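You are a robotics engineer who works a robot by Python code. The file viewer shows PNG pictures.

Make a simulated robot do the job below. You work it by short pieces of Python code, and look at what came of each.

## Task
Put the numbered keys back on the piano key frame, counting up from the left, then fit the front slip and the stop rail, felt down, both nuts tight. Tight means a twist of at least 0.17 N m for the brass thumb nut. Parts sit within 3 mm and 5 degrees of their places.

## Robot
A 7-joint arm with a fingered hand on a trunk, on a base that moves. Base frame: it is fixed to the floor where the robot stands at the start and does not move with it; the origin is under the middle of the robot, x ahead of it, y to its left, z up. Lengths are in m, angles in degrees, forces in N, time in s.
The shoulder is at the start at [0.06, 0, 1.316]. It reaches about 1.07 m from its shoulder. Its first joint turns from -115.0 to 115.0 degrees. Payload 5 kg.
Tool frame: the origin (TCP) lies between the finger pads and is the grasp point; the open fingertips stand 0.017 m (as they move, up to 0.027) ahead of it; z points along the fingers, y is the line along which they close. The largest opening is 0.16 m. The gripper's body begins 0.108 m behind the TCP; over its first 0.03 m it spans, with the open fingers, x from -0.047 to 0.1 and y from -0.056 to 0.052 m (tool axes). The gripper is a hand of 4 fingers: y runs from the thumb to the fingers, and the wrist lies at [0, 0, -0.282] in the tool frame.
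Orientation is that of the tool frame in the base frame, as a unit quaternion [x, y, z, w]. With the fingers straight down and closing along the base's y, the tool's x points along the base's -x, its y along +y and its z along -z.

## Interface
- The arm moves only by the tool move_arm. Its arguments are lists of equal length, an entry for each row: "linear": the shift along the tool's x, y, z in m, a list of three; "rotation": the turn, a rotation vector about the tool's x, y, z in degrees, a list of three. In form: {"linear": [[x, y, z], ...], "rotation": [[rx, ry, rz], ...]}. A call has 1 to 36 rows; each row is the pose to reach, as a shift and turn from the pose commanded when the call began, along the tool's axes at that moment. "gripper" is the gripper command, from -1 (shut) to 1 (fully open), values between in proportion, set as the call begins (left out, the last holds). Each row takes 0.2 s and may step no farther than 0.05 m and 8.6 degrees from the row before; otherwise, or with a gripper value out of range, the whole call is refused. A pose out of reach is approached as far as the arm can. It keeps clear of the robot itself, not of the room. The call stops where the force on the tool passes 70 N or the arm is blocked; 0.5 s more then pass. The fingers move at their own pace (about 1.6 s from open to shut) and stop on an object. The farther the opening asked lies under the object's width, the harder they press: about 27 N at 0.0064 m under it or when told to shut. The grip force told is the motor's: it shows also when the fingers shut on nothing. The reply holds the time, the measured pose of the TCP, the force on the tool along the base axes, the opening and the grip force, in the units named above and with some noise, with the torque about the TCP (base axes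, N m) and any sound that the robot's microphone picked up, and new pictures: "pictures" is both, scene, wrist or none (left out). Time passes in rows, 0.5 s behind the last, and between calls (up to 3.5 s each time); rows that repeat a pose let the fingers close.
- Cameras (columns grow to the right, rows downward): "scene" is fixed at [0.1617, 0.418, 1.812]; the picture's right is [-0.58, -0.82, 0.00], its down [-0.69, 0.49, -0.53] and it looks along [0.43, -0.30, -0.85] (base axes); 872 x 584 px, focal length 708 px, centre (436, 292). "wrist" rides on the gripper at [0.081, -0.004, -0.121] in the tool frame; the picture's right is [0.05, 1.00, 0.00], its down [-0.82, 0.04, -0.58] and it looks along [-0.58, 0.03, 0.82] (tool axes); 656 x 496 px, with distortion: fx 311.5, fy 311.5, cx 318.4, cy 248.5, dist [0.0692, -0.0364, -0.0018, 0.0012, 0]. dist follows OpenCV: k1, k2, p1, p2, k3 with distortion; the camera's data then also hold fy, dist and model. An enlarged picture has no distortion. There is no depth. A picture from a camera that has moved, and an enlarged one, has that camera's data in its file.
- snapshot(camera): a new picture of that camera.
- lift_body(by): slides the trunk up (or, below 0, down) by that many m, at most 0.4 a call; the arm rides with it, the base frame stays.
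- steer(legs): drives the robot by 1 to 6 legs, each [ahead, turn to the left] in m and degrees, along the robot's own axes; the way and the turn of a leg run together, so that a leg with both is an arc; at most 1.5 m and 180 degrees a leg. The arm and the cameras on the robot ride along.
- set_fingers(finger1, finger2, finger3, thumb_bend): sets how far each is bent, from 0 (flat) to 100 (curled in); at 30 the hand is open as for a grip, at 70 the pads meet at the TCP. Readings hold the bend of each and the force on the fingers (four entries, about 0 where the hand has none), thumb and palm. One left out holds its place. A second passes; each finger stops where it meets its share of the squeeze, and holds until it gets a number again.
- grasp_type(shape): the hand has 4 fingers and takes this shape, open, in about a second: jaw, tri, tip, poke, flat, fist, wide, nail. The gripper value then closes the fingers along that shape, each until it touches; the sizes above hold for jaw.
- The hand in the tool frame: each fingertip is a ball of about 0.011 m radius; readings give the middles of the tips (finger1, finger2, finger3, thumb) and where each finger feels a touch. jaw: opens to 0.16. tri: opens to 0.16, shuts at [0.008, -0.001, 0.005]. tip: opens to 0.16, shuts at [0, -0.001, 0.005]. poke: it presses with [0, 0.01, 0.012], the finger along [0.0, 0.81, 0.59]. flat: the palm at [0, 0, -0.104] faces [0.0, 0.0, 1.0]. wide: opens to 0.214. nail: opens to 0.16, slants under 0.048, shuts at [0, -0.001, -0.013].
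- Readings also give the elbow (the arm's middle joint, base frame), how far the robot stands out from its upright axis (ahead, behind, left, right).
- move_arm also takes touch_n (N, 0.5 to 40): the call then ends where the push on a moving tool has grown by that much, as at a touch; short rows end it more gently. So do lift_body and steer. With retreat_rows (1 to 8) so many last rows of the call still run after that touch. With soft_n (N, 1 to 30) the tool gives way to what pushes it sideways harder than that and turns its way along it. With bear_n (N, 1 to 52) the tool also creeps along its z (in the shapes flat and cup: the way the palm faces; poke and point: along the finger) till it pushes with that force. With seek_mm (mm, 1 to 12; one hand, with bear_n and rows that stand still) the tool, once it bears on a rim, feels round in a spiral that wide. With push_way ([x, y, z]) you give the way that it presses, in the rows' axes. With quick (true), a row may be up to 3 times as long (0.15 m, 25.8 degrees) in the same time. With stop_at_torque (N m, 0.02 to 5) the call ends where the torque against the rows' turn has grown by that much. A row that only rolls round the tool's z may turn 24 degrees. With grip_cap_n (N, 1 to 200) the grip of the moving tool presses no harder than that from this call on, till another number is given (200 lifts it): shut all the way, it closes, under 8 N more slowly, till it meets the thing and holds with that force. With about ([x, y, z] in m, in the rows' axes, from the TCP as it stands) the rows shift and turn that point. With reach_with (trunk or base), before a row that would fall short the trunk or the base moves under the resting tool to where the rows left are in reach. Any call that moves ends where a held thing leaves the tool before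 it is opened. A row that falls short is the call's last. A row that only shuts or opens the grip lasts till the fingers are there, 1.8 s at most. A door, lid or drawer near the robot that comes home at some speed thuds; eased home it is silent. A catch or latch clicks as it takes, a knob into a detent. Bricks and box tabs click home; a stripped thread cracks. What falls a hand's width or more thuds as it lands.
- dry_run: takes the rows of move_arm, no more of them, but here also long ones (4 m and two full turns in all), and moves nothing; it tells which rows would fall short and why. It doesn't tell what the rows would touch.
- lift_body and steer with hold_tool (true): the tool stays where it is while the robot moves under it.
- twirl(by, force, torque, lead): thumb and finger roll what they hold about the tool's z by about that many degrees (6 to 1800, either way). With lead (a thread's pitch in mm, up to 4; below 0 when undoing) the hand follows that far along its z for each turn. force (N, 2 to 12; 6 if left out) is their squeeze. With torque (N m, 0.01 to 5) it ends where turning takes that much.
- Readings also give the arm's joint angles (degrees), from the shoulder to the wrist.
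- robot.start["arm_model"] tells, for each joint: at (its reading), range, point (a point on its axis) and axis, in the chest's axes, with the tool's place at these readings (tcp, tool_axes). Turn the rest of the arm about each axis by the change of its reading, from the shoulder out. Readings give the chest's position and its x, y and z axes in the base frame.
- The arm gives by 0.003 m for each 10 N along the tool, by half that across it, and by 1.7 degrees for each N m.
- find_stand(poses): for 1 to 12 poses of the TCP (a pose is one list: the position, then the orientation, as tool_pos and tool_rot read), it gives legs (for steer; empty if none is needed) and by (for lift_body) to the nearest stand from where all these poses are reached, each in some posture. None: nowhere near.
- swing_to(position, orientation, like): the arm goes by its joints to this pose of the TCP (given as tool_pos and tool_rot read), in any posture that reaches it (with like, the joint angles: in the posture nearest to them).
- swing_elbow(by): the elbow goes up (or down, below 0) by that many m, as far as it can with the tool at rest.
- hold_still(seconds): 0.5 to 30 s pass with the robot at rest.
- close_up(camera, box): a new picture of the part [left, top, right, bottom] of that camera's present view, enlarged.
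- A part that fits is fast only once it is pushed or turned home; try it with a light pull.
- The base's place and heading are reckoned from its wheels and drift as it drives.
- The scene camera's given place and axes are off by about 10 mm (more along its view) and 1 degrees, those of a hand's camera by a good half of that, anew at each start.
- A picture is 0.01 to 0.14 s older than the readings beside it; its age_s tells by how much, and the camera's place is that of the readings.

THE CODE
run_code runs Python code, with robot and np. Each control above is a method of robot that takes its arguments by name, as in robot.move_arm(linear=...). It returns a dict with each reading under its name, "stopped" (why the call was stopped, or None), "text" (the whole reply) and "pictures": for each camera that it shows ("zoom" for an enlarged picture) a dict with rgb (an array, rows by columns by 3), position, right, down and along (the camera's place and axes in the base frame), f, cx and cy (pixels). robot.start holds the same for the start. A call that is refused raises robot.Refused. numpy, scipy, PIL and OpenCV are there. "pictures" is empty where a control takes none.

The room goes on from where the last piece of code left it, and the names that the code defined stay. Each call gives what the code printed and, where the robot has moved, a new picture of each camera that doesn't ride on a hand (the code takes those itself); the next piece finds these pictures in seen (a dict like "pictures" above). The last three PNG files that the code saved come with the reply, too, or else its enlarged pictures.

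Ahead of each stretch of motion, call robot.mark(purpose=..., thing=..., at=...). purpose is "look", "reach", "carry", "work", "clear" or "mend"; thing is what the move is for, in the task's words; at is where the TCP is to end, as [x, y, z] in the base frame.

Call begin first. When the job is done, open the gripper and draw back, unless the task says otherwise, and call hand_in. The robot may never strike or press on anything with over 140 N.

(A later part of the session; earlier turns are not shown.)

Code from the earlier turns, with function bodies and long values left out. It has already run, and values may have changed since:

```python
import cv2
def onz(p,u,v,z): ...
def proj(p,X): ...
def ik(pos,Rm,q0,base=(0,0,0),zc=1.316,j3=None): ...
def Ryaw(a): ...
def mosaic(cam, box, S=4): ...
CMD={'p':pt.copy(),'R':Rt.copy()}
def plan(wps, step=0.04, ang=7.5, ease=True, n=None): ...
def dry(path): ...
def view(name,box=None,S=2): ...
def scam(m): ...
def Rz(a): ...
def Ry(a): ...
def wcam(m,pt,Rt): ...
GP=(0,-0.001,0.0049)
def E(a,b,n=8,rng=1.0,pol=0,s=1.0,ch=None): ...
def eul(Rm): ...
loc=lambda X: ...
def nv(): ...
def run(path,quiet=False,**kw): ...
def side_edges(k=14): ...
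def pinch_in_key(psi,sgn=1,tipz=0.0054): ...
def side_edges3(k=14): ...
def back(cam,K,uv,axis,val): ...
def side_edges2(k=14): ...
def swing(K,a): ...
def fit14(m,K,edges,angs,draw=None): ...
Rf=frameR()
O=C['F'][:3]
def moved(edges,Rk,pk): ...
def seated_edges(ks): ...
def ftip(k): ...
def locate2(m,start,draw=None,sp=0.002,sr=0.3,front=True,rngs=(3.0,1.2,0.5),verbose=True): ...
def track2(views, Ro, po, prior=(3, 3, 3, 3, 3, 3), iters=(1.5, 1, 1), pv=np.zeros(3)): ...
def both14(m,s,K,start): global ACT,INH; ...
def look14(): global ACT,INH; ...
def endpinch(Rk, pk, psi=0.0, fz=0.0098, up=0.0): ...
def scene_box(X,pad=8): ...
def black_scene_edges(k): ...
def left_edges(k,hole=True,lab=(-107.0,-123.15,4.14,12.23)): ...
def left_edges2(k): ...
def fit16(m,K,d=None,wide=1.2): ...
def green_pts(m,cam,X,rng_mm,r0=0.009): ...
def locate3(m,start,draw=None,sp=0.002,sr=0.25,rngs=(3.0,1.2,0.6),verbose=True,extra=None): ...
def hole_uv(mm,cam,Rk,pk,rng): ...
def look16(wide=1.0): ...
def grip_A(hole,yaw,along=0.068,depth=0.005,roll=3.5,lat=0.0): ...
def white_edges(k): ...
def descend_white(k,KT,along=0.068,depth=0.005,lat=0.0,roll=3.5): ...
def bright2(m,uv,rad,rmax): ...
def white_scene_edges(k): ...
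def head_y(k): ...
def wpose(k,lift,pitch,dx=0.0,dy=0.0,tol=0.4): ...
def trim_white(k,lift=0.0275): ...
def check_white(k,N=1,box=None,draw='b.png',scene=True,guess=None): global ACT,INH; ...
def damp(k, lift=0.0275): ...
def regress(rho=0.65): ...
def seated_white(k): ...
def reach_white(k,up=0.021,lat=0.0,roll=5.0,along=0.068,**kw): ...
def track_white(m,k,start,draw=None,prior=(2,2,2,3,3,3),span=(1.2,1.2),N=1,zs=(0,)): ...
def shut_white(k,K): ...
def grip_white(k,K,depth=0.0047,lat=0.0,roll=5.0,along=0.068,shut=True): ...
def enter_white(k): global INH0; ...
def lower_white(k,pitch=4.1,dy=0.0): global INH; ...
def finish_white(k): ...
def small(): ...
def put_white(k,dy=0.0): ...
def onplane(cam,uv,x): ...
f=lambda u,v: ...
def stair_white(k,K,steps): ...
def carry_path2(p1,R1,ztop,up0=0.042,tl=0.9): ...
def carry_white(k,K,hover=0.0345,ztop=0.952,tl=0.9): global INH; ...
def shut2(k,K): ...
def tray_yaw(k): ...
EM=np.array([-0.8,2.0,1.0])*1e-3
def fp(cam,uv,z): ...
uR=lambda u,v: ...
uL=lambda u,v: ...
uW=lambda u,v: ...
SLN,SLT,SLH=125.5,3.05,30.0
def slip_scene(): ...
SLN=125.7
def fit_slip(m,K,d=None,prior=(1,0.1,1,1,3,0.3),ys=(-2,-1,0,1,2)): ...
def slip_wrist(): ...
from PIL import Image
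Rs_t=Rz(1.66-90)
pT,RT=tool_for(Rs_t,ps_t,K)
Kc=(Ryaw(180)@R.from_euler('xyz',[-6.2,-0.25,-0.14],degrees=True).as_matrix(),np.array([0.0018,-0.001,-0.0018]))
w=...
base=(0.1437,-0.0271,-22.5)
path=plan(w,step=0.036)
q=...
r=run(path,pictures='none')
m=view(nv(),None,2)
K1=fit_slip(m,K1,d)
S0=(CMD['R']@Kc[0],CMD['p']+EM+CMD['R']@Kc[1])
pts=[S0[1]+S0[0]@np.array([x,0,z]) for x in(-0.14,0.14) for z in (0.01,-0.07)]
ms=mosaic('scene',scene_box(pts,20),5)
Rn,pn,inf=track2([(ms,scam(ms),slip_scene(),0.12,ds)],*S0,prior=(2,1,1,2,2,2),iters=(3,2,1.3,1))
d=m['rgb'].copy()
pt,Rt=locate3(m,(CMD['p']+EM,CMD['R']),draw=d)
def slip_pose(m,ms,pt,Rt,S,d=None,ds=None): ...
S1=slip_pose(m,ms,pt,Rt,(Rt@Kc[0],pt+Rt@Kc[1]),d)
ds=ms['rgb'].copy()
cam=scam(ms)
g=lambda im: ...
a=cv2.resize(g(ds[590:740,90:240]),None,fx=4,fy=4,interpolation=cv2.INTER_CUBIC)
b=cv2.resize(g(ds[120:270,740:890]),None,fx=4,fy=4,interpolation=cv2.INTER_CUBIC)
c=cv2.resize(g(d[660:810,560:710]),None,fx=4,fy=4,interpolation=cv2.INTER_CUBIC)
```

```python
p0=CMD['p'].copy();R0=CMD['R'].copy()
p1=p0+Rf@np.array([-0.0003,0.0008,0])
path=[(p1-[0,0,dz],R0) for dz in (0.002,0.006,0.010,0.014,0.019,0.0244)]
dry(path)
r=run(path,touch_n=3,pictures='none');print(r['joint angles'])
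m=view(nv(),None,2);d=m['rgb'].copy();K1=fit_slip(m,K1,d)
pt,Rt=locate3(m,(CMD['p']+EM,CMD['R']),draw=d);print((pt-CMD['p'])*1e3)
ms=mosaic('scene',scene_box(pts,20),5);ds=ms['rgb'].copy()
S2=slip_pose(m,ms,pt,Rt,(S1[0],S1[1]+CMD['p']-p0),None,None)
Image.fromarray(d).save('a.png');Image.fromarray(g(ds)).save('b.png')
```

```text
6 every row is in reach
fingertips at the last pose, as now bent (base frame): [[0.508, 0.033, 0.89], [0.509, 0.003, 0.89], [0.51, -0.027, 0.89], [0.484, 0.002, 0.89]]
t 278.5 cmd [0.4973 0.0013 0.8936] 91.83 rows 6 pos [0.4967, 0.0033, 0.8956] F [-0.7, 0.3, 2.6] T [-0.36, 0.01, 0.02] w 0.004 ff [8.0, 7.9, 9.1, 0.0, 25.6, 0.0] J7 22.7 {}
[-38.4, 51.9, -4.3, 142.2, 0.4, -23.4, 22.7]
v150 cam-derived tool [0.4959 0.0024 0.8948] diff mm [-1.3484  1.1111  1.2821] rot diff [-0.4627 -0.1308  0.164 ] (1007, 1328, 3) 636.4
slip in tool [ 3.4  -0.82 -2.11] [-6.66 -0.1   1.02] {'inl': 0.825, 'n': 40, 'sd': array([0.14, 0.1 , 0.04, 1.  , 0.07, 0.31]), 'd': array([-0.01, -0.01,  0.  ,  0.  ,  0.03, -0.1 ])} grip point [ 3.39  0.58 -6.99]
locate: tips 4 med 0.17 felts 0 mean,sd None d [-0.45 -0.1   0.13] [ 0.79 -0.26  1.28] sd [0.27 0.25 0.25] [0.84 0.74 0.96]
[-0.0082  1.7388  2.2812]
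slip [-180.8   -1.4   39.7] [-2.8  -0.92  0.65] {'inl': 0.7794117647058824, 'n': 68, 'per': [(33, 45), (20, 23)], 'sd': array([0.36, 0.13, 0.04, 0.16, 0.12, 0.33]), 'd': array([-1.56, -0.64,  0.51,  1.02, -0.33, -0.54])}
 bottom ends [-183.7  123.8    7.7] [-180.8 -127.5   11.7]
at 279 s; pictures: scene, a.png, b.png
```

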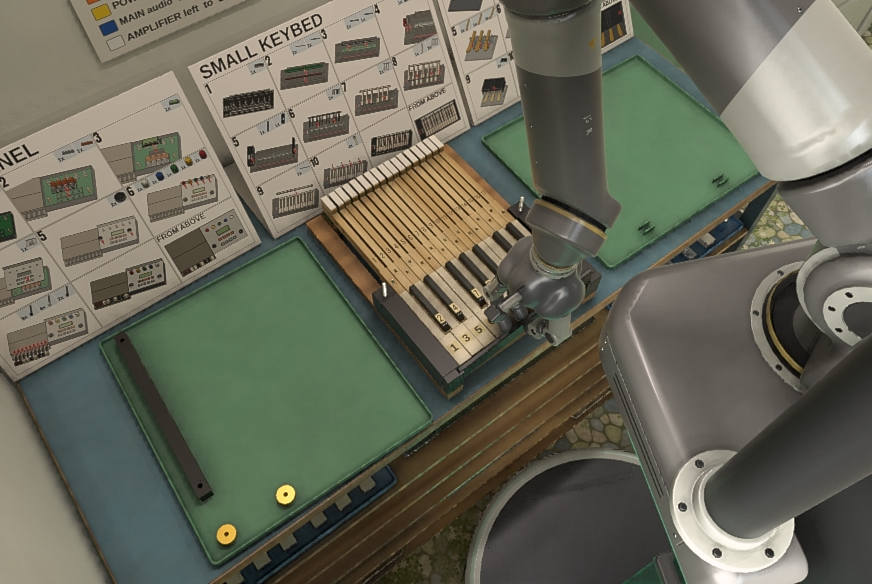

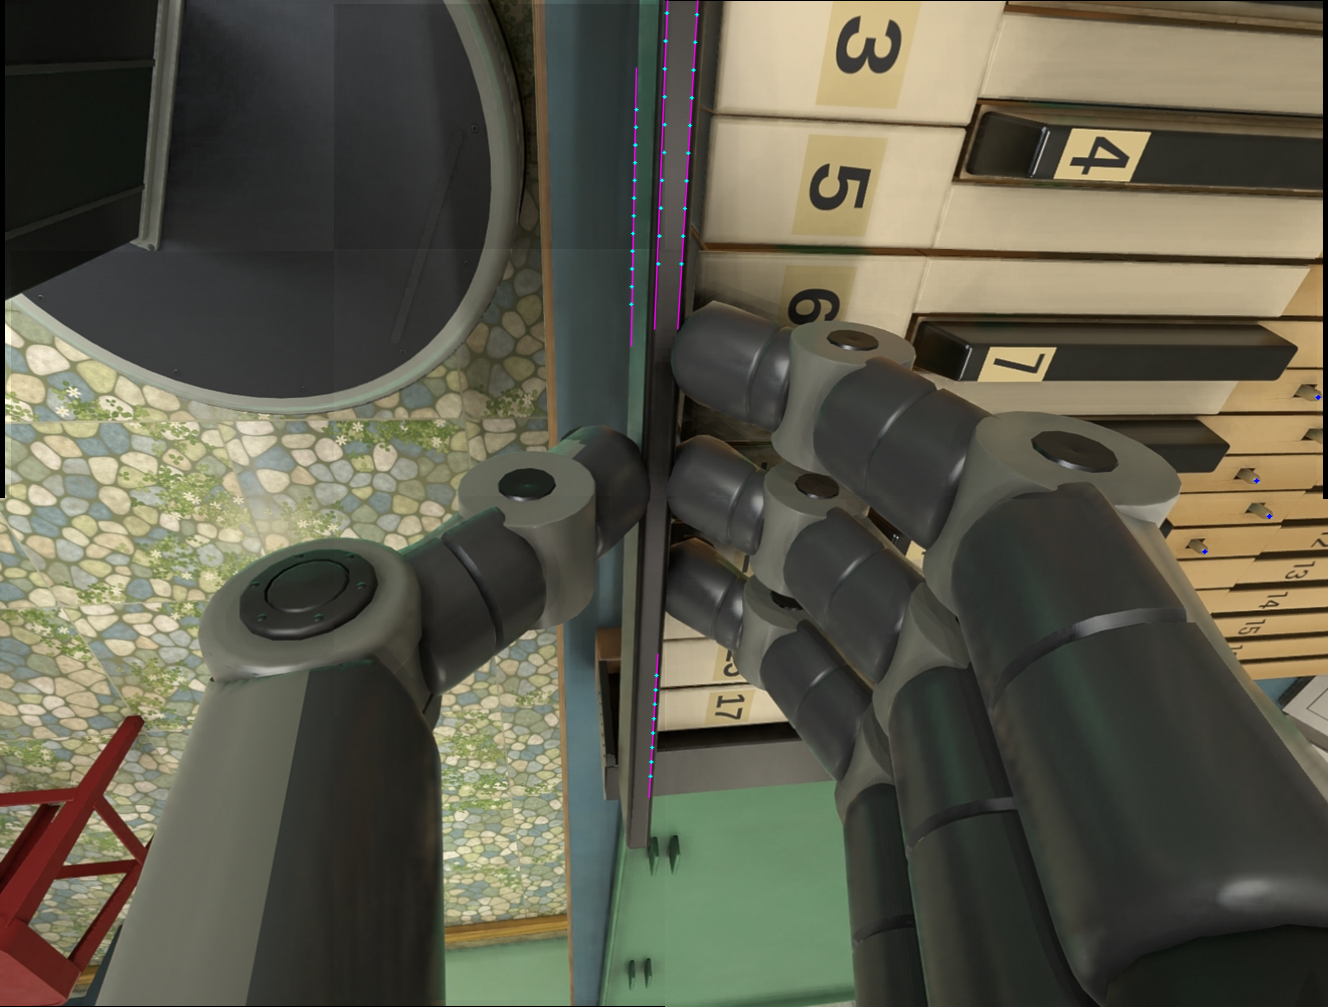

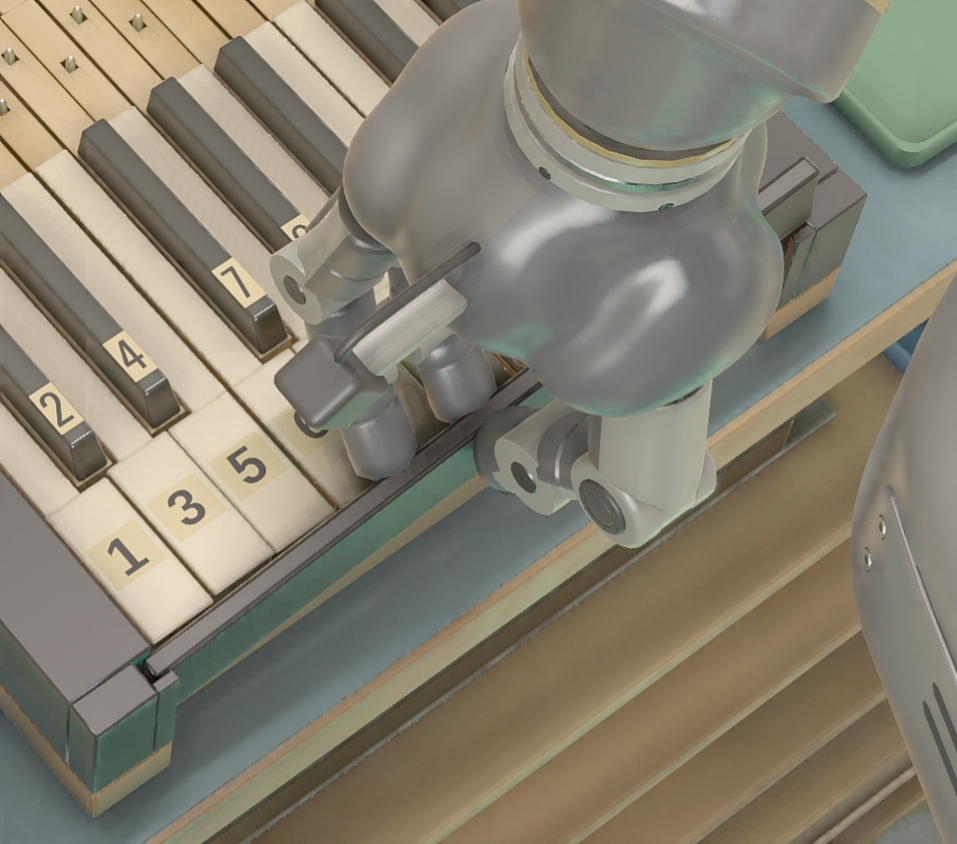

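```python
pt2,Rt2=CMD['p']+np.array([-0.0007,0.0017,0.0017]),Rt
best=None
for pit in (-5,-6,-7,-8,-9):
    S=(S1[0]@Rz(1.0)@Ry(pit),S1[1]+CMD['p']-p0)
    Rn,pn,inf=track2([(ms,scam(ms),slip_scene(),0.12,None),(m,wcam(m,pt2,Rt2),slip_wrist()[:5],0.15,None)],*S,prior=(3,2,1,3,2,2),iters=(3,2,1.3,1))
    sc=inf['inl']*inf['n'];print(pit,sc,loc(pn),eul(Rs_t.T@Rn).round(2),inf['per'])
    if best is None or sc>best[0]: best=(sc,Rn,pn)
d=m['rgb'].copy();ds=ms['rgb'].copy()
S2=slip_pose(m,ms,pt2,Rt2,best[1:],d,ds)
mz=mosaic('scene',[570,255,610,300],14)
a=cv2.resize(g(ds[590:740,90:240]),None,fx=4,fy=4,interpolation=cv2.INTER_CUBIC);b=cv2.resize(g(ds[130:280,730:880]),None,fx=4,fy=4,interpolation=cv2.INTER_CUBIC);c=cv2.resize(g(m['rgb'][720:870,560:710]),None,fx=4,fy=4,interpolation=cv2.INTER_CUBIC)
Image.fromarray(np.hstack([a,b,c])).save('a.png');Image.fromarray(g(mz['rgb'])).save('b.png');Image.fromarray(ds).save('c.png')
```

```text
-5 67.0 [-180.9    0.1   43.2] [-1.77 -3.89  1.27] [(43, 50), (24, 24)]
-6 83.0 [-181.    -1.3   39.1] [ 0.88 -8.29 -0.2 ] [(48, 54), (35, 36)]
-7 53.0 [-180.3   -1.1   39.5] [ 0.18 -7.24  0.68] [(28, 34), (25, 28)]
-8 61.0 [-180.    -2.1   39.6] [-0.78 -6.95  1.02] [(37, 46), (24, 26)]
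-9 55.0 [-180.     0.2   40. ] [-1.34 -8.63  0.83] [(33, 43), (22, 25)]
slip [-181.1   -0.6   39.4] [ 1.05 -8.9  -0.33] {'inl': 0.9072164948453608, 'n': 97, 'per': [(48, 55), (40, 42)], 'sd': array([0.25, 0.11, 0.03, 0.08, 0.06, 0.23]), 'd': array([ 0.15, -0.62, -0.12, -0.56, -0.1 ,  0.48])}
 bottom ends [-179.8  118.9   -9.6] [-181.3 -129.5   29.3]
at 279 s; pictures: a.png, b.png, c.png
```

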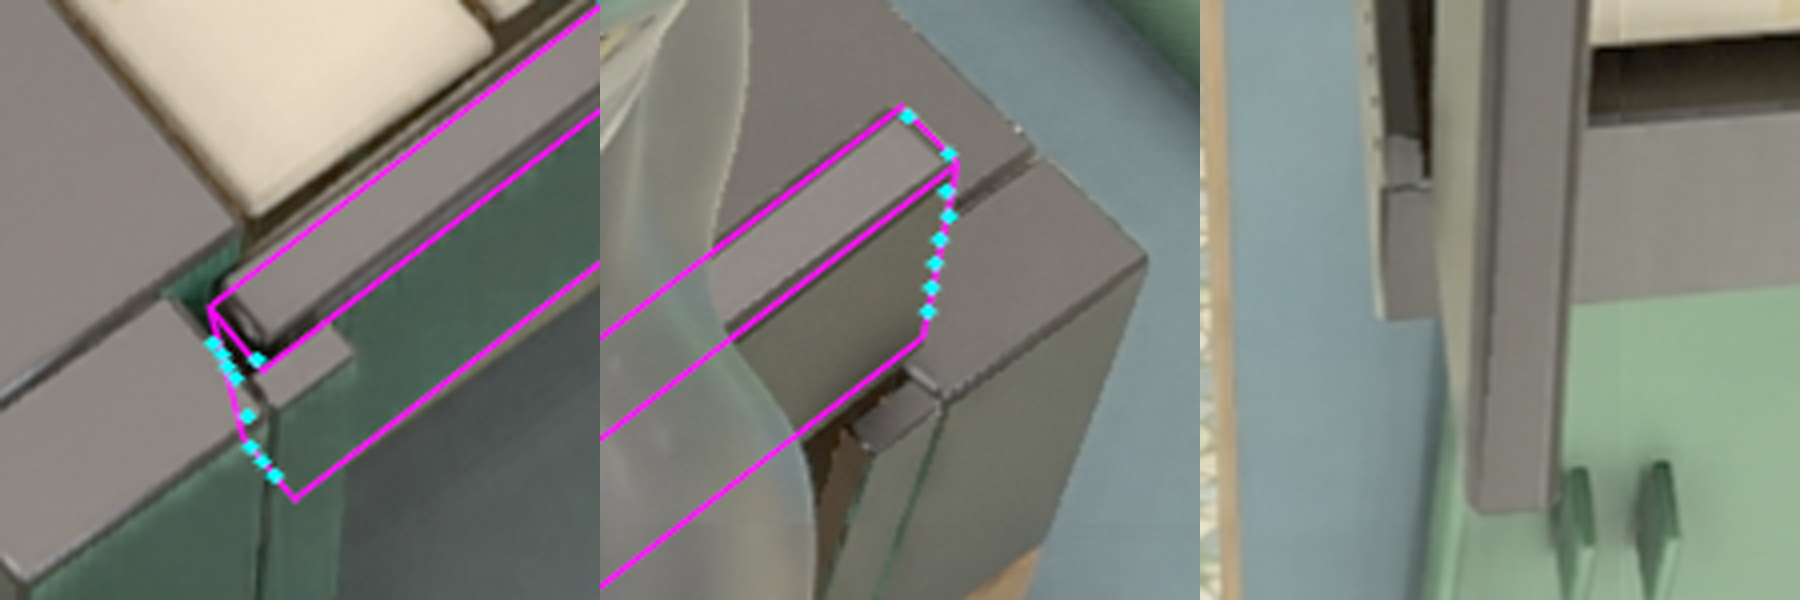

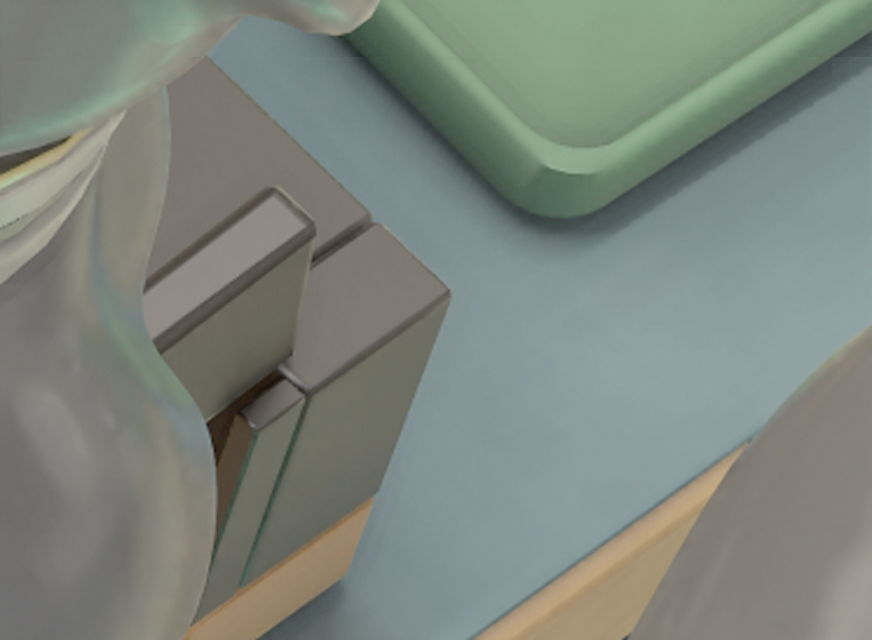

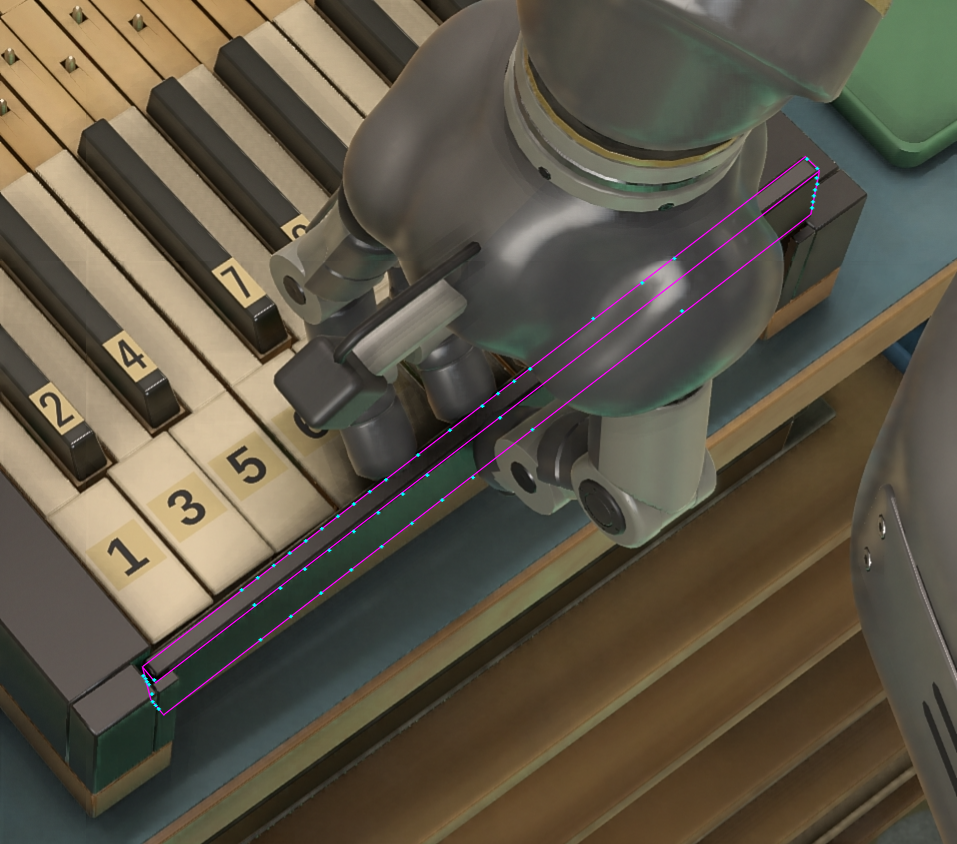

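```python
cz=scam(mz)
for uv,z in (((290,358),0.028),((279,366),0.0275),((305,391),0.0275),((450,292),0.0275),((376,224),0.0275),((278,378),0.0275),((242,412),0.0275)):
    print(uv,loc(onz(cz,*uv,O[2]+z)))
L_,T,H=SLN,SLT,SLH
ed=[E((-L_+8,T,-0.3),(-25,T,-0.3),24,0.7,0,1),E((100,T,-0.3),(L_,T,-0.3),6,0.7,0,1),E((-L_+8,-2.2,0),(-25,-2.2,0),14,0.5,0,2),E((100,-2.2,0),(L_,-2.2,0),6,0.5,0,2),E((L_,T,-0.3),(L_,-T,-0.3),4,0.9,0,1),E((L_,-T,-1),(L_,-T,-H),8,0.9,0,1),
    E((108,-T,-H),(L_,-T,-H),5,0.8,0,1.5),E((-100,-T,-H),(-25,-T,-H),12,0.8,0,2)]
ds=ms['rgb'].copy();d=m['rgb'].copy()
Rn,pn,inf=track2([(ms,scam(ms),ed,0.12,ds),(m,wcam(m,pt2,Rt2),slip_wrist()[:5],0.2,d)],S1[0]@Rz(0.5)@Ry(-8.0),O+Rf@np.array([-0.181,-0.0013,0.0392]),prior=(3,2,1,3,2,2),iters=(2,1.5,1,1))
print(loc(pn),eul(Rs_t.T@Rn).round(2),inf)
for x in(-1,1):
    for z in (0,-0.03): print(x,z,loc(pn+Rn@[x*0.1257,0,z]))
S2=(Rn,pn)
ml=mosaic('scene',[440,350,480,390],14);dl=g(ml['rgb']);dz_=g(mz['rgb'])
for mm,dd in((ml,dl),(mz,dz_)):
    cam=scam(mm)
    for x in(-1,1):
        for y in(-1,1):
            for z in(0,-0.03):
                u=proj(cam,pn+Rn@[x*0.1257,y*0.00305,z]);cv2.circle(dd,tuple(u.astype(int)),3,(255,0,255),-1)
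Image.fromarray(dl).save('a.png');Image.fromarray(dz_).save('b.png');Image.fromarray(d).save('c.png')
```

```text
(290, 358) [-184.9 -129.1   28. ]
(279, 366) [-184.7 -127.7   27.5]
(305, 391) [-188.7 -127.7   27.5]
(450, 292) [-189.  -149.3   27.5]
(376, 224) [-177.7 -149.    27.5]
(278, 378) [-185.8 -126.6   27.5]
(242, 412) [-186.6 -120.4   27.5]
[-181.2    0.6   40.1] [-1.01 -8.87 -0.3 ] {'inl': 0.8860759493670886, 'n': 79, 'per': [(35, 43), (35, 36)], 'sd': array([0.32, 0.13, 0.06, 0.14, 0.08, 0.25]), 'd': array([ 0.08, -0.56, -1.09, -1.75, -0.17,  1.2 ])}
-1 0 [-180.5  124.8   20.8]
-1 -0.03 [-181.1  120.2   -8.9]
1 0 [-181.8 -123.6   59.5]
1 -0.03 [-182.4 -128.2   29.9]
at 279 s; pictures: a.png, b.png, c.png
```

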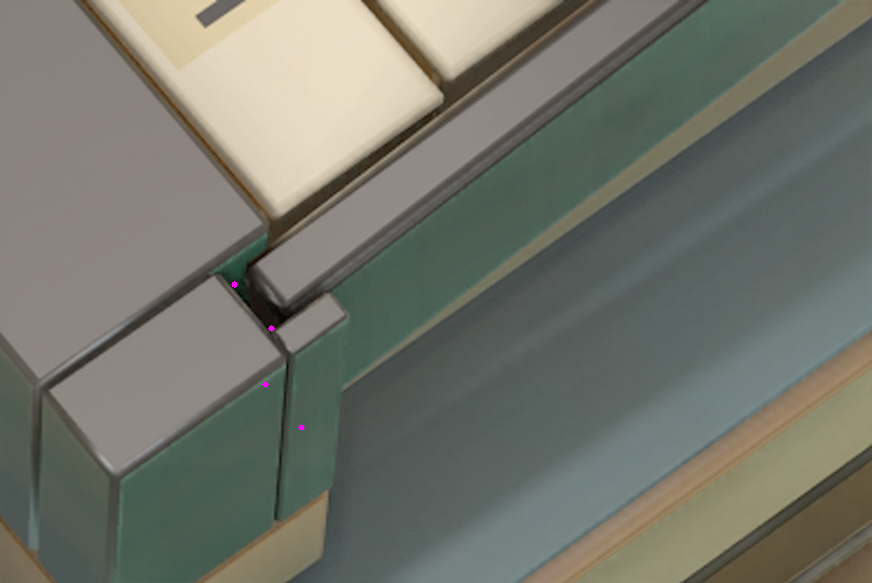

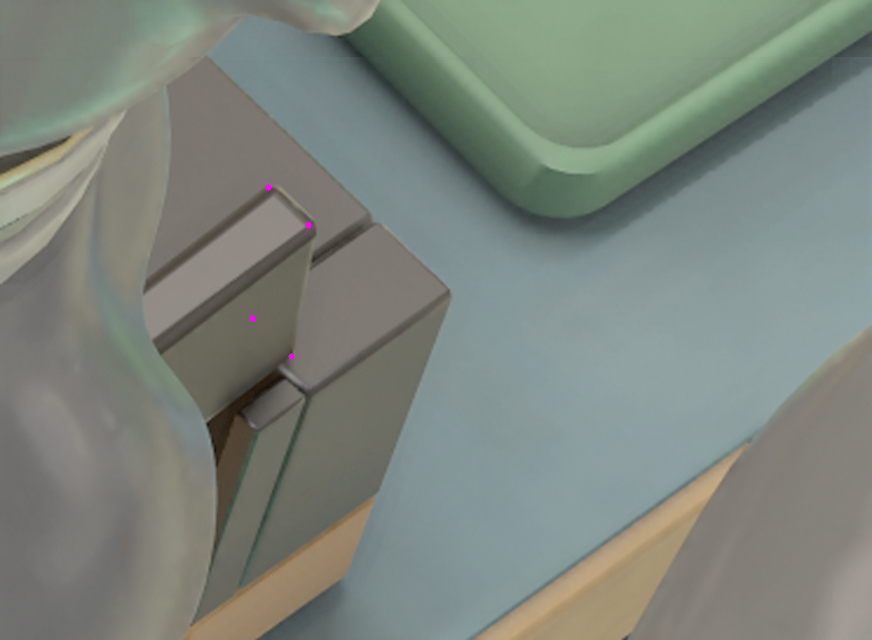

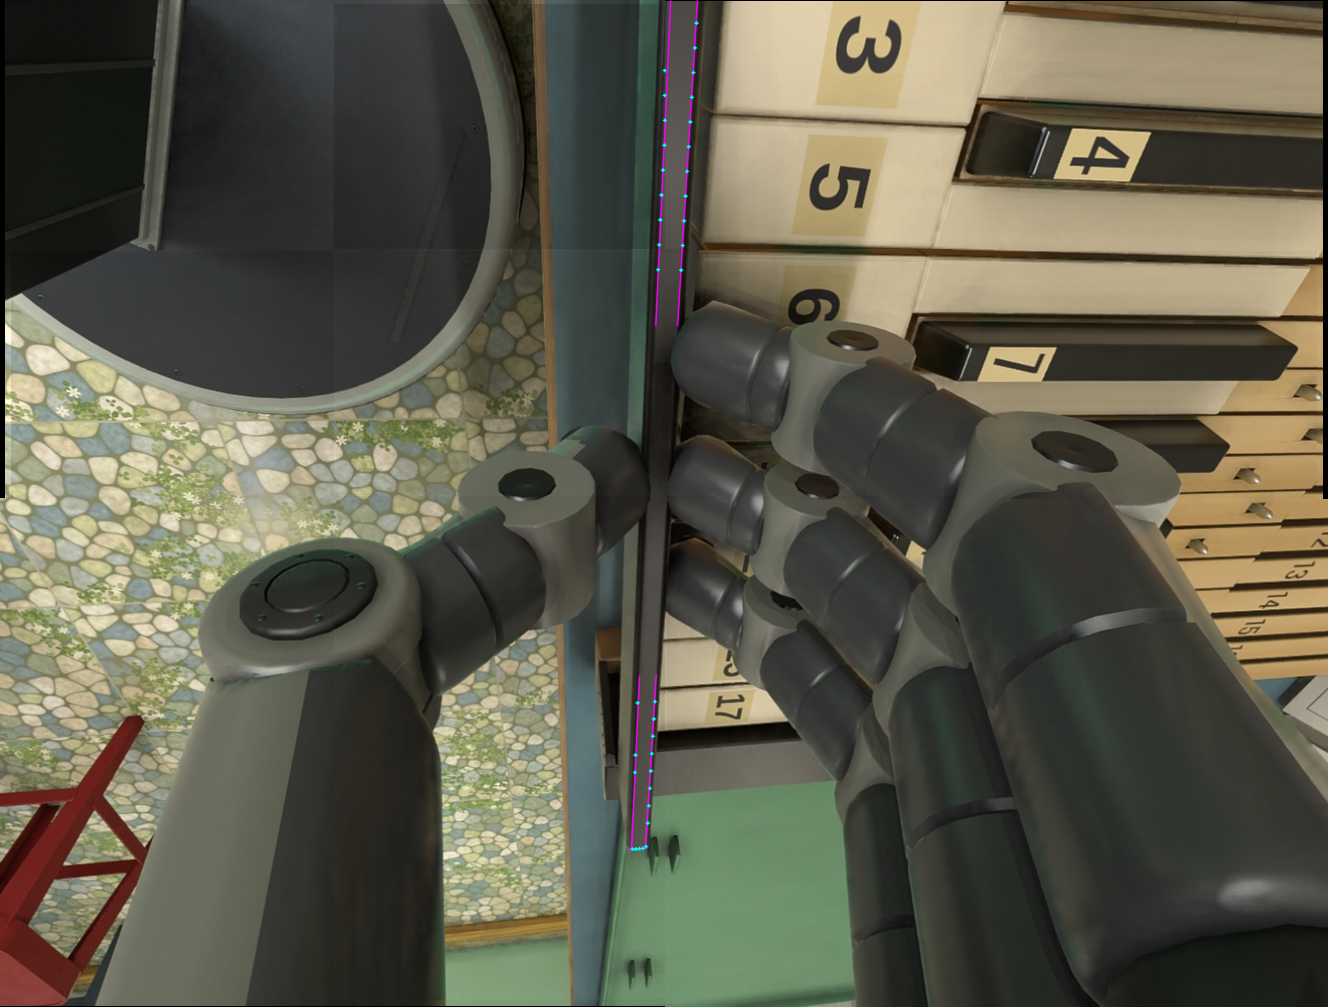

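```python
p0=CMD['p'].copy();R0=CMD['R'].copy()
robot.mark(purpose='mend',thing='front slip',at=[float(v) for v in p0+Rf@np.array([0.0005,0.0032,0.003])])
dl_=Rf@np.array([0.0005,0.0032,0.0006])
r=run([(p0+dl_*0.5,R0),(p0+dl_,R0)],pictures='none')
mz=mosaic('scene',[570,255,610,300],14);ml=mosaic('scene',[440,350,480,390],14)
Image.fromarray(g(ml['rgb'])).save('a.png');Image.fromarray(g(mz['rgb'])).save('b.png');small()
```

```text
t 279.2 cmd [0.4977 0.0045 0.8942] 91.83 rows 2 pos [0.4981, 0.0045, 0.8973] F [-0.9, 0.3, 1.4] T [-0.23, 0.01, -0.01] w 0.004 ff [7.9, 7.9, 9.1, 0.1, 25.3, 0.0] J7 22.8 {}
at 279 s; pictures: scene
```

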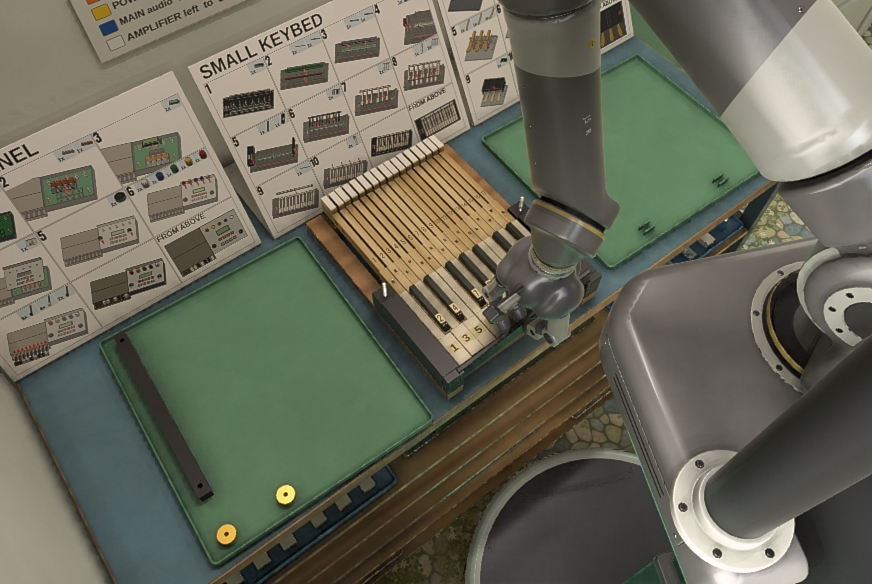

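View all.png

```text
The path all.png is not an absolute path, it should start with `/`. Maybe you meant /all.png?
```

```python
import os;print(os.getcwd())
Image.fromarray(g(ml['rgb'])).save('a.png');Image.fromarray(g(mz['rgb'])).save('b.png')
```

```text
/workdir/runs/start0
at 279 s; pictures: a.png, b.png
```

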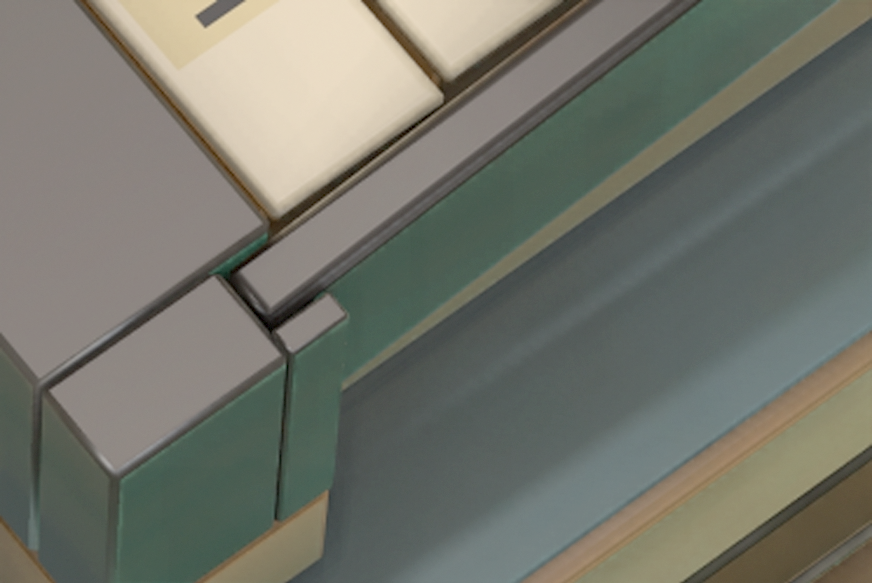

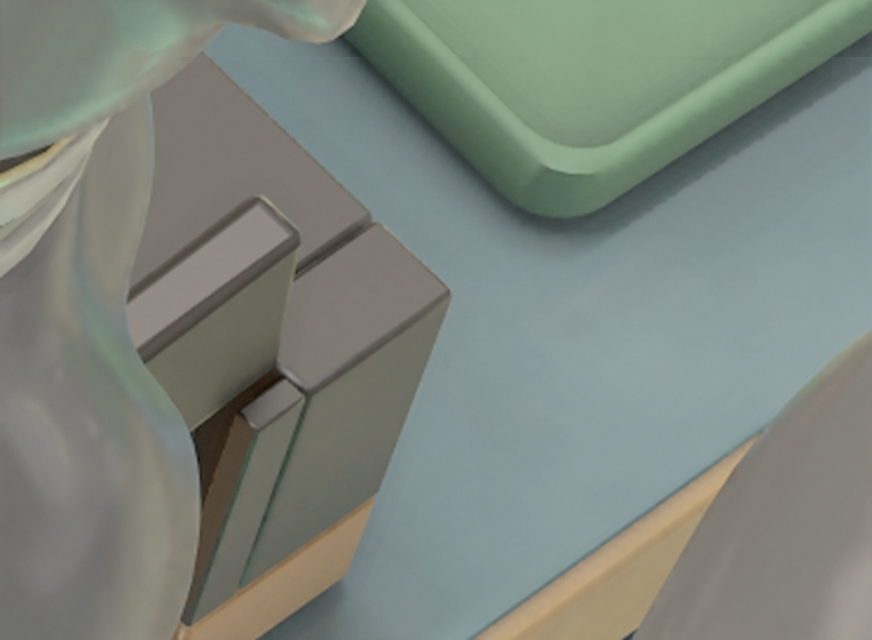

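```python
cl=scam(ml);cz=scam(mz)
for z in (0.020,0.022,0.024):
    print(z,[loc(onz(cl,*uv,O[2]+z)) for uv in((232,274),(272,318))])
print('wall L',[loc(onz(cl,*uv,O[2]+0.0275)) for uv in((218,276),(283,357),(275,332),(331,294))])
print('R corner',loc(onz(cz,276,367,O[2]+0.028)))
m=view(nv(),None,2);d=m['rgb'].copy()
pt,Rt=locate3(m,(CMD['p']+EM,CMD['R']),draw=d);print((pt-CMD['p'])*1e3)
ms=mosaic('scene',scene_box(pts,20),5);ds=ms['rgb'].copy()
Rn,pn,inf=track2([(ms,scam(ms),ed+[E((-L_,T,-0.5),(-L_,-T,-0.5),4,0.6,0,1.5)],0.12,ds)],S1[0]@Rz(0.0)@Ry(-8.0),O+Rf@np.array([-0.181,0.0013,0.0400]),prior=(2,1,1,2,1,1),iters=(2,1.5,1,1))
print(loc(pn),eul(Rs_t.T@Rn).round(2),inf)
for x in(-1,1):
    for z in (0,-0.03): print(x,z,loc(pn+Rn@[x*0.1257,0,z]))
a=cv2.resize(g(ds[590:740,90:240]),None,fx=4,fy=4,interpolation=cv2.INTER_CUBIC);b=cv2.resize(g(ds[130:280,730:880]),None,fx=4,fy=4,interpolation=cv2.INTER_CUBIC);c=cv2.resize(g(m['rgb'][720:870,560:710]),None,fx=4,fy=4,interpolation=cv2.INTER_CUBIC)
Image.fromarray(np.hstack([a,b,c])).save('a.png')
```

```text
0.02 [array([-176.1,  124.1,   20. ]), array([-182.4,  123.8,   20. ])]
0.022 [array([-176.8,  124.7,   22. ]), array([-183.1,  124.5,   22. ])]
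0.024 [array([-177.5,  125.3,   24. ]), array([-183.8,  125.1,   24. ])]
wall L [array([-178.1,  127.7,   27.5]), array([-189. ,  127.9,   27.5]), array([-186.4,  126.9,   27.5]), array([-186.5,  119.8,   27.5])]
R corner [-184.8 -127.1   28. ]
v151 cam-derived tool [0.4957 0.0041 0.8943] diff mm [-2.008  -0.4306  0.109 ] rot diff [-0.4211 -0.0883  0.1189] (1007, 1328, 3) 636.4
locate: tips 4 med 0.28 felts 0 mean,sd None d [-0.31 -0.13  0.1 ] [ 0.37 -1.4   1.04] sd [0.25 0.26 0.24] [0.82 0.72 0.99]
[-0.4284  0.5967  2.0367]
[-180.8    1.4   39.2] [ 0.62 -8.13 -0.29] {'inl': 0.967741935483871, 'n': 62, 'per': [(60, 62)], 'sd': array([0.15, 0.23, 0.08, 0.27, 0.43, 1.18]), 'd': array([ 1.79,  0.17, -0.57, -0.24,  0.21, -0.8 ])}
-1 0 [-180.2  125.9   21.4]
-1 -0.03 [-179.9  121.6   -8.3]
1 0 [-181.4 -123.    57. ]
1 -0.03 [-181.1 -127.3   27.3]
at 279 s; pictures: a.png
```

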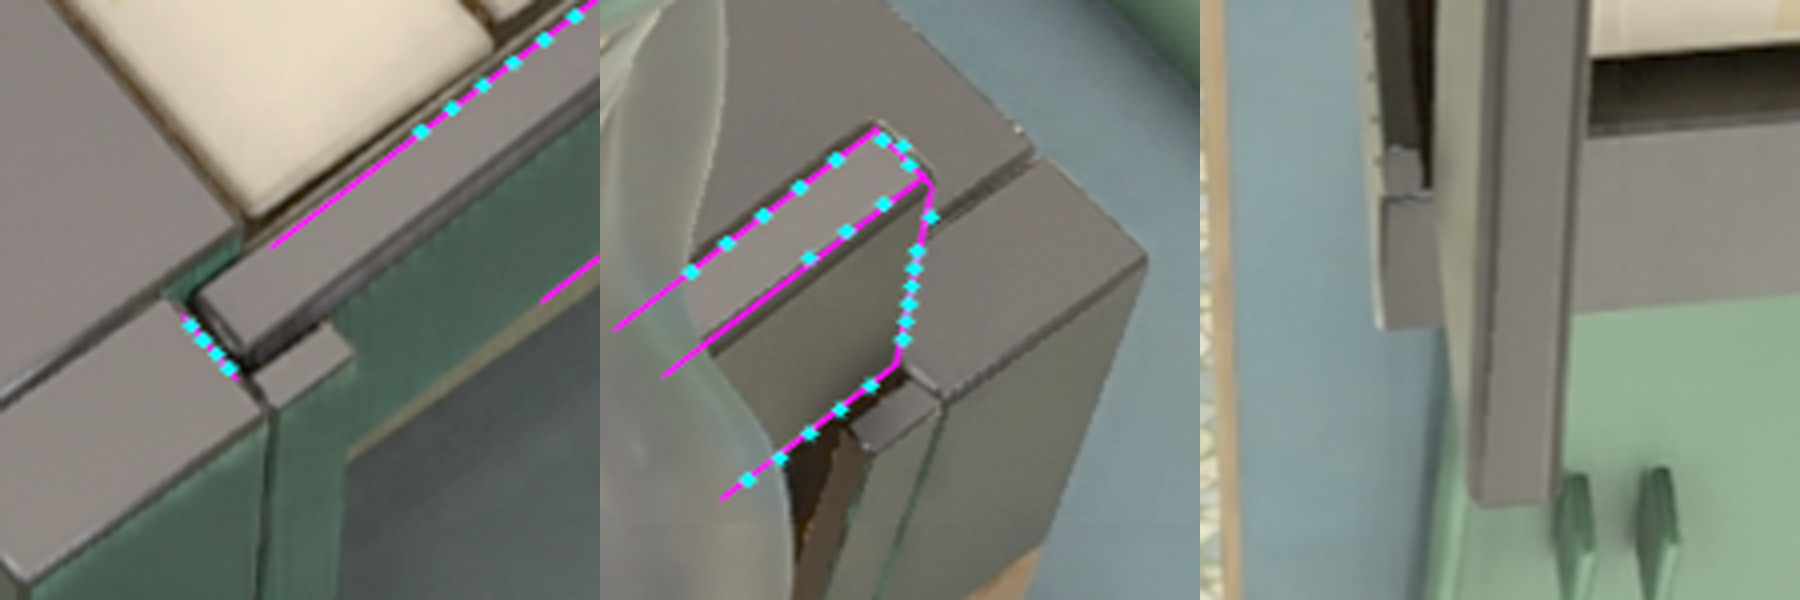

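```python
p0=CMD['p'].copy();R0=CMD['R'].copy()
dl_=Rf@np.array([-0.0002,0.0013,0.0])
r=run([(p0+dl_,R0)],pictures='none')
def slip_look(S,prior=(2,1,1,2,1,1),left=True):
    ms=mosaic('scene',scene_box(pts,20),5);ds=ms['rgb'].copy()
    Rn,pn,inf=track2([(ms,scam(ms),ed+([E((-L_,T,-0.5),(-L_,-T,-0.5),4,0.6,0,1.5)] if left else []),0.12,ds)],*S,prior=prior,iters=(2,1.5,1,1))
    print(loc(pn),eul(Rs_t.T@Rn).round(2),inf)
    for x in(-1,1):
        print(x,[loc(pn+Rn@[x*0.1257,0,z]) for z in (0,-0.03)])
    mz=mosaic('scene',[570,255,610,300],14);ml=mosaic('scene',[440,350,480,390],14)
    Image.fromarray(g(ml['rgb'])).save('a.png');Image.fromarray(g(mz['rgb'])).save('b.png');Image.fromarray(g(ds)).save('c.png');small()
    return Rn,pn
S3=slip_look((Rn,pn+dl_),left=False)
```

```text
t 279.7 cmd [0.4974 0.0058 0.8942] 91.83 rows 1 pos [0.4967, 0.0038, 0.8952] F [0.5, -3.6, -0.4] T [-0.05, 0.07, 0.0] w 0.0039 ff [8.5, 8.0, 8.0, 0.0, 24.6, 0.0] J7 22.9 {}
[-181.1    4.    38.7] [ 0.95 -7.99 -0.67] {'inl': 0.9818181818181818, 'n': 55, 'per': [(54, 55)], 'sd': array([0.15, 0.53, 0.17, 0.72, 0.33, 0.99]), 'd': array([ 0.28,  0.14, -0.38, -1.29, -0.14, -0.29])}
-1 [array([-179.7,  128.4,   21.2]), array([-179.2,  124.3,   -8.5])]
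1 [array([-182.6, -120.5,   56.2]), array([-182.2, -124.7,   26.5])]
at 280 s; pictures: scene
```

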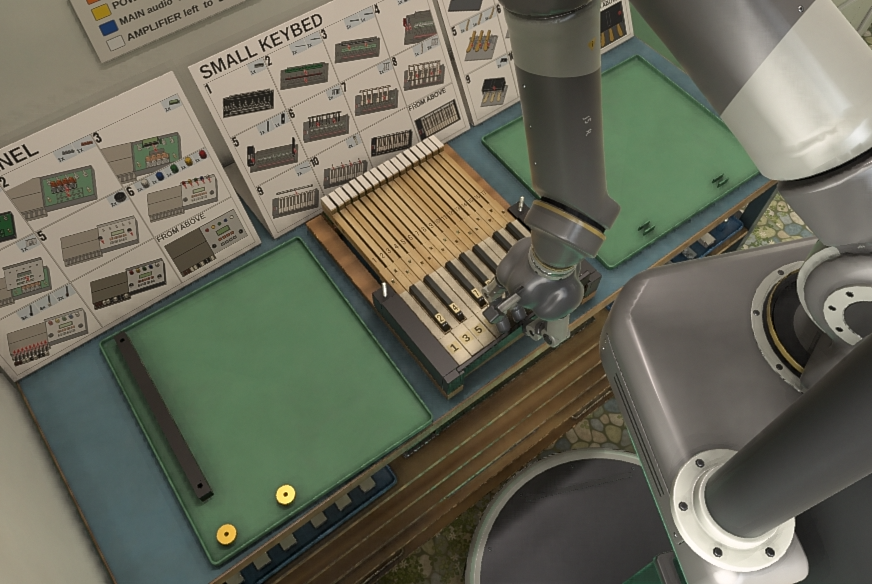

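```python
im=Image.open('all.png');im.resize((im.width*3//4,im.height*3//4),Image.LANCZOS).save('a.png')
```

```text
at 280 s; pictures: a.png
```

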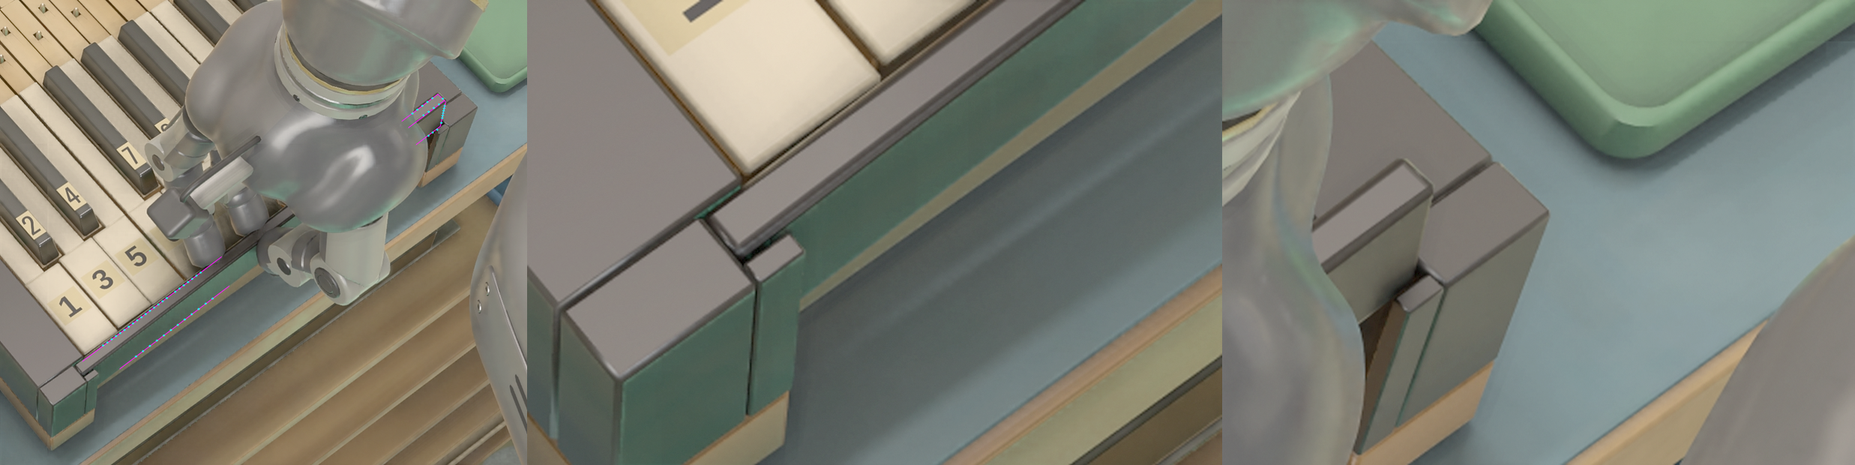

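```python
p0=CMD['p'].copy();R0=CMD['R'].copy();gp=p0+R0@GP
path=[]
for t in (0.2,0.5,0.8,1.0):
    dR=Rs_t@Ry(6.0*t)@Rs_t.T
    path.append((gp+dR@(p0-gp)+Rf@np.array([0,-0.0014*min(1,t*1.5),0.0016*t]),dR@R0))
dry(path)
robot.mark(purpose='carry',thing='front slip',at=[float(v) for v in path[-1][0]])
r=run(path,pictures='none')
gs=S3[1]+S3[0]@[0,0,-0.007]
S4=slip_look((dR@S3[0],gs+dR@(S3[1]-gs)+Rf@np.array([0,-0.002,0.0016])),prior=(2,1.5,1,2,1,1.5),left=False)
im=Image.open('all.png');im.resize((im.width*3//4,im.height*3//4),Image.LANCZOS).save('a.png')
```

```text
4 every row is in reach
fingertips at the last pose, as now bent (base frame): [[0.508, 0.036, 0.896], [0.509, 0.006, 0.892], [0.51, -0.024, 0.889], [0.484, 0.005, 0.892]]
t 280.8 cmd [0.4975 0.0039 0.8957] 91.83 rows 4 pos [0.4973, 0.0049, 0.8983] F [-0.6, -0.6, -2.1] T [-0.12, 0.0, 0.03] w 0.0039 ff [8.5, 7.7, 8.1, 0.1, 25.2, 0.0] J7 23.2 {}
[-180.     6.9   40.4] [-1.1  -6.8  -2.28] {'inl': 0.8823529411764706, 'n': 51, 'per': [(45, 51)], 'sd': array([0.17, 0.52, 0.17, 1.02, 0.51, 1.48]), 'd': array([-2.1 , -4.81, -1.62, -5.67,  1.11,  0.2 ])}
-1 [array([-175. ,  131.6,   25.5]), array([-175.7,  128.1,   -4.3])]
1 [array([-184.9, -117.8,   55.3]), array([-185.7, -121.3,   25.5])]
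at 281 s; pictures: scene, a.png
```

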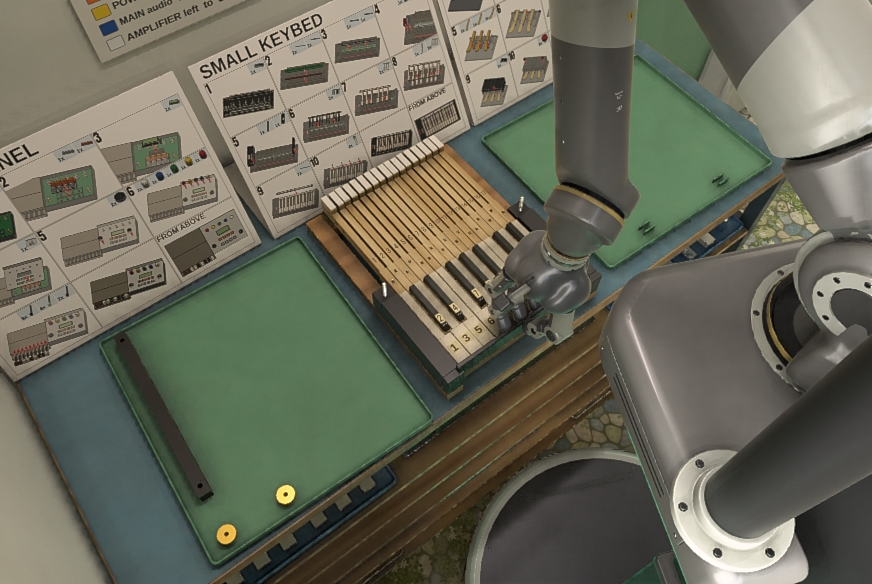

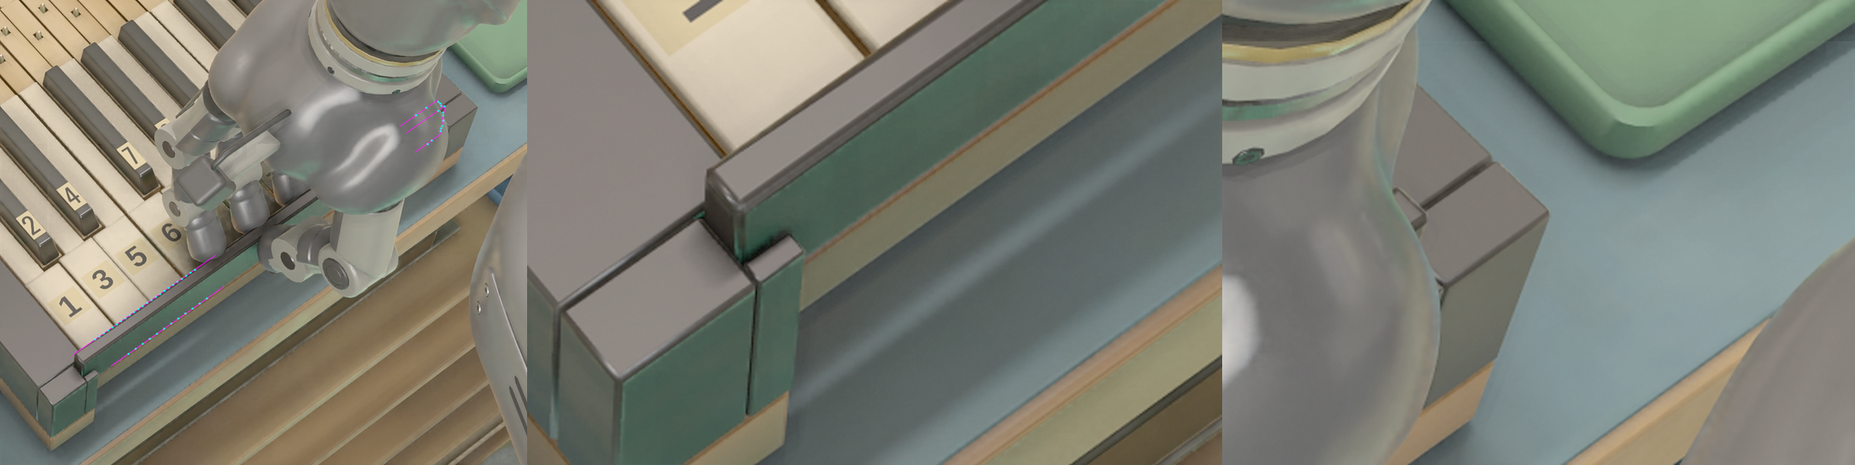

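```python
m=view(nv(),None,2)
mm=view(nv(),[270,330,380,440],8);Image.fromarray(g(mm['rgb'])).save('a.png')
for uv,z in (((0,0),0),): pass
```

```text
v152 cam-derived tool [0.4972 0.0052 0.8978] diff mm [-0.3033  1.3193  2.046 ] rot diff [-0.2765 -0.2311 -0.0543] (1007, 1328, 3) 636.4
v153 cam-derived tool [0.4972 0.0052 0.8978] diff mm [-0.3033  1.3193  2.046 ] rot diff [-0.2765 -0.2311 -0.0543] (882, 885, 3) 2520.9
at 281 s; pictures: a.png
```

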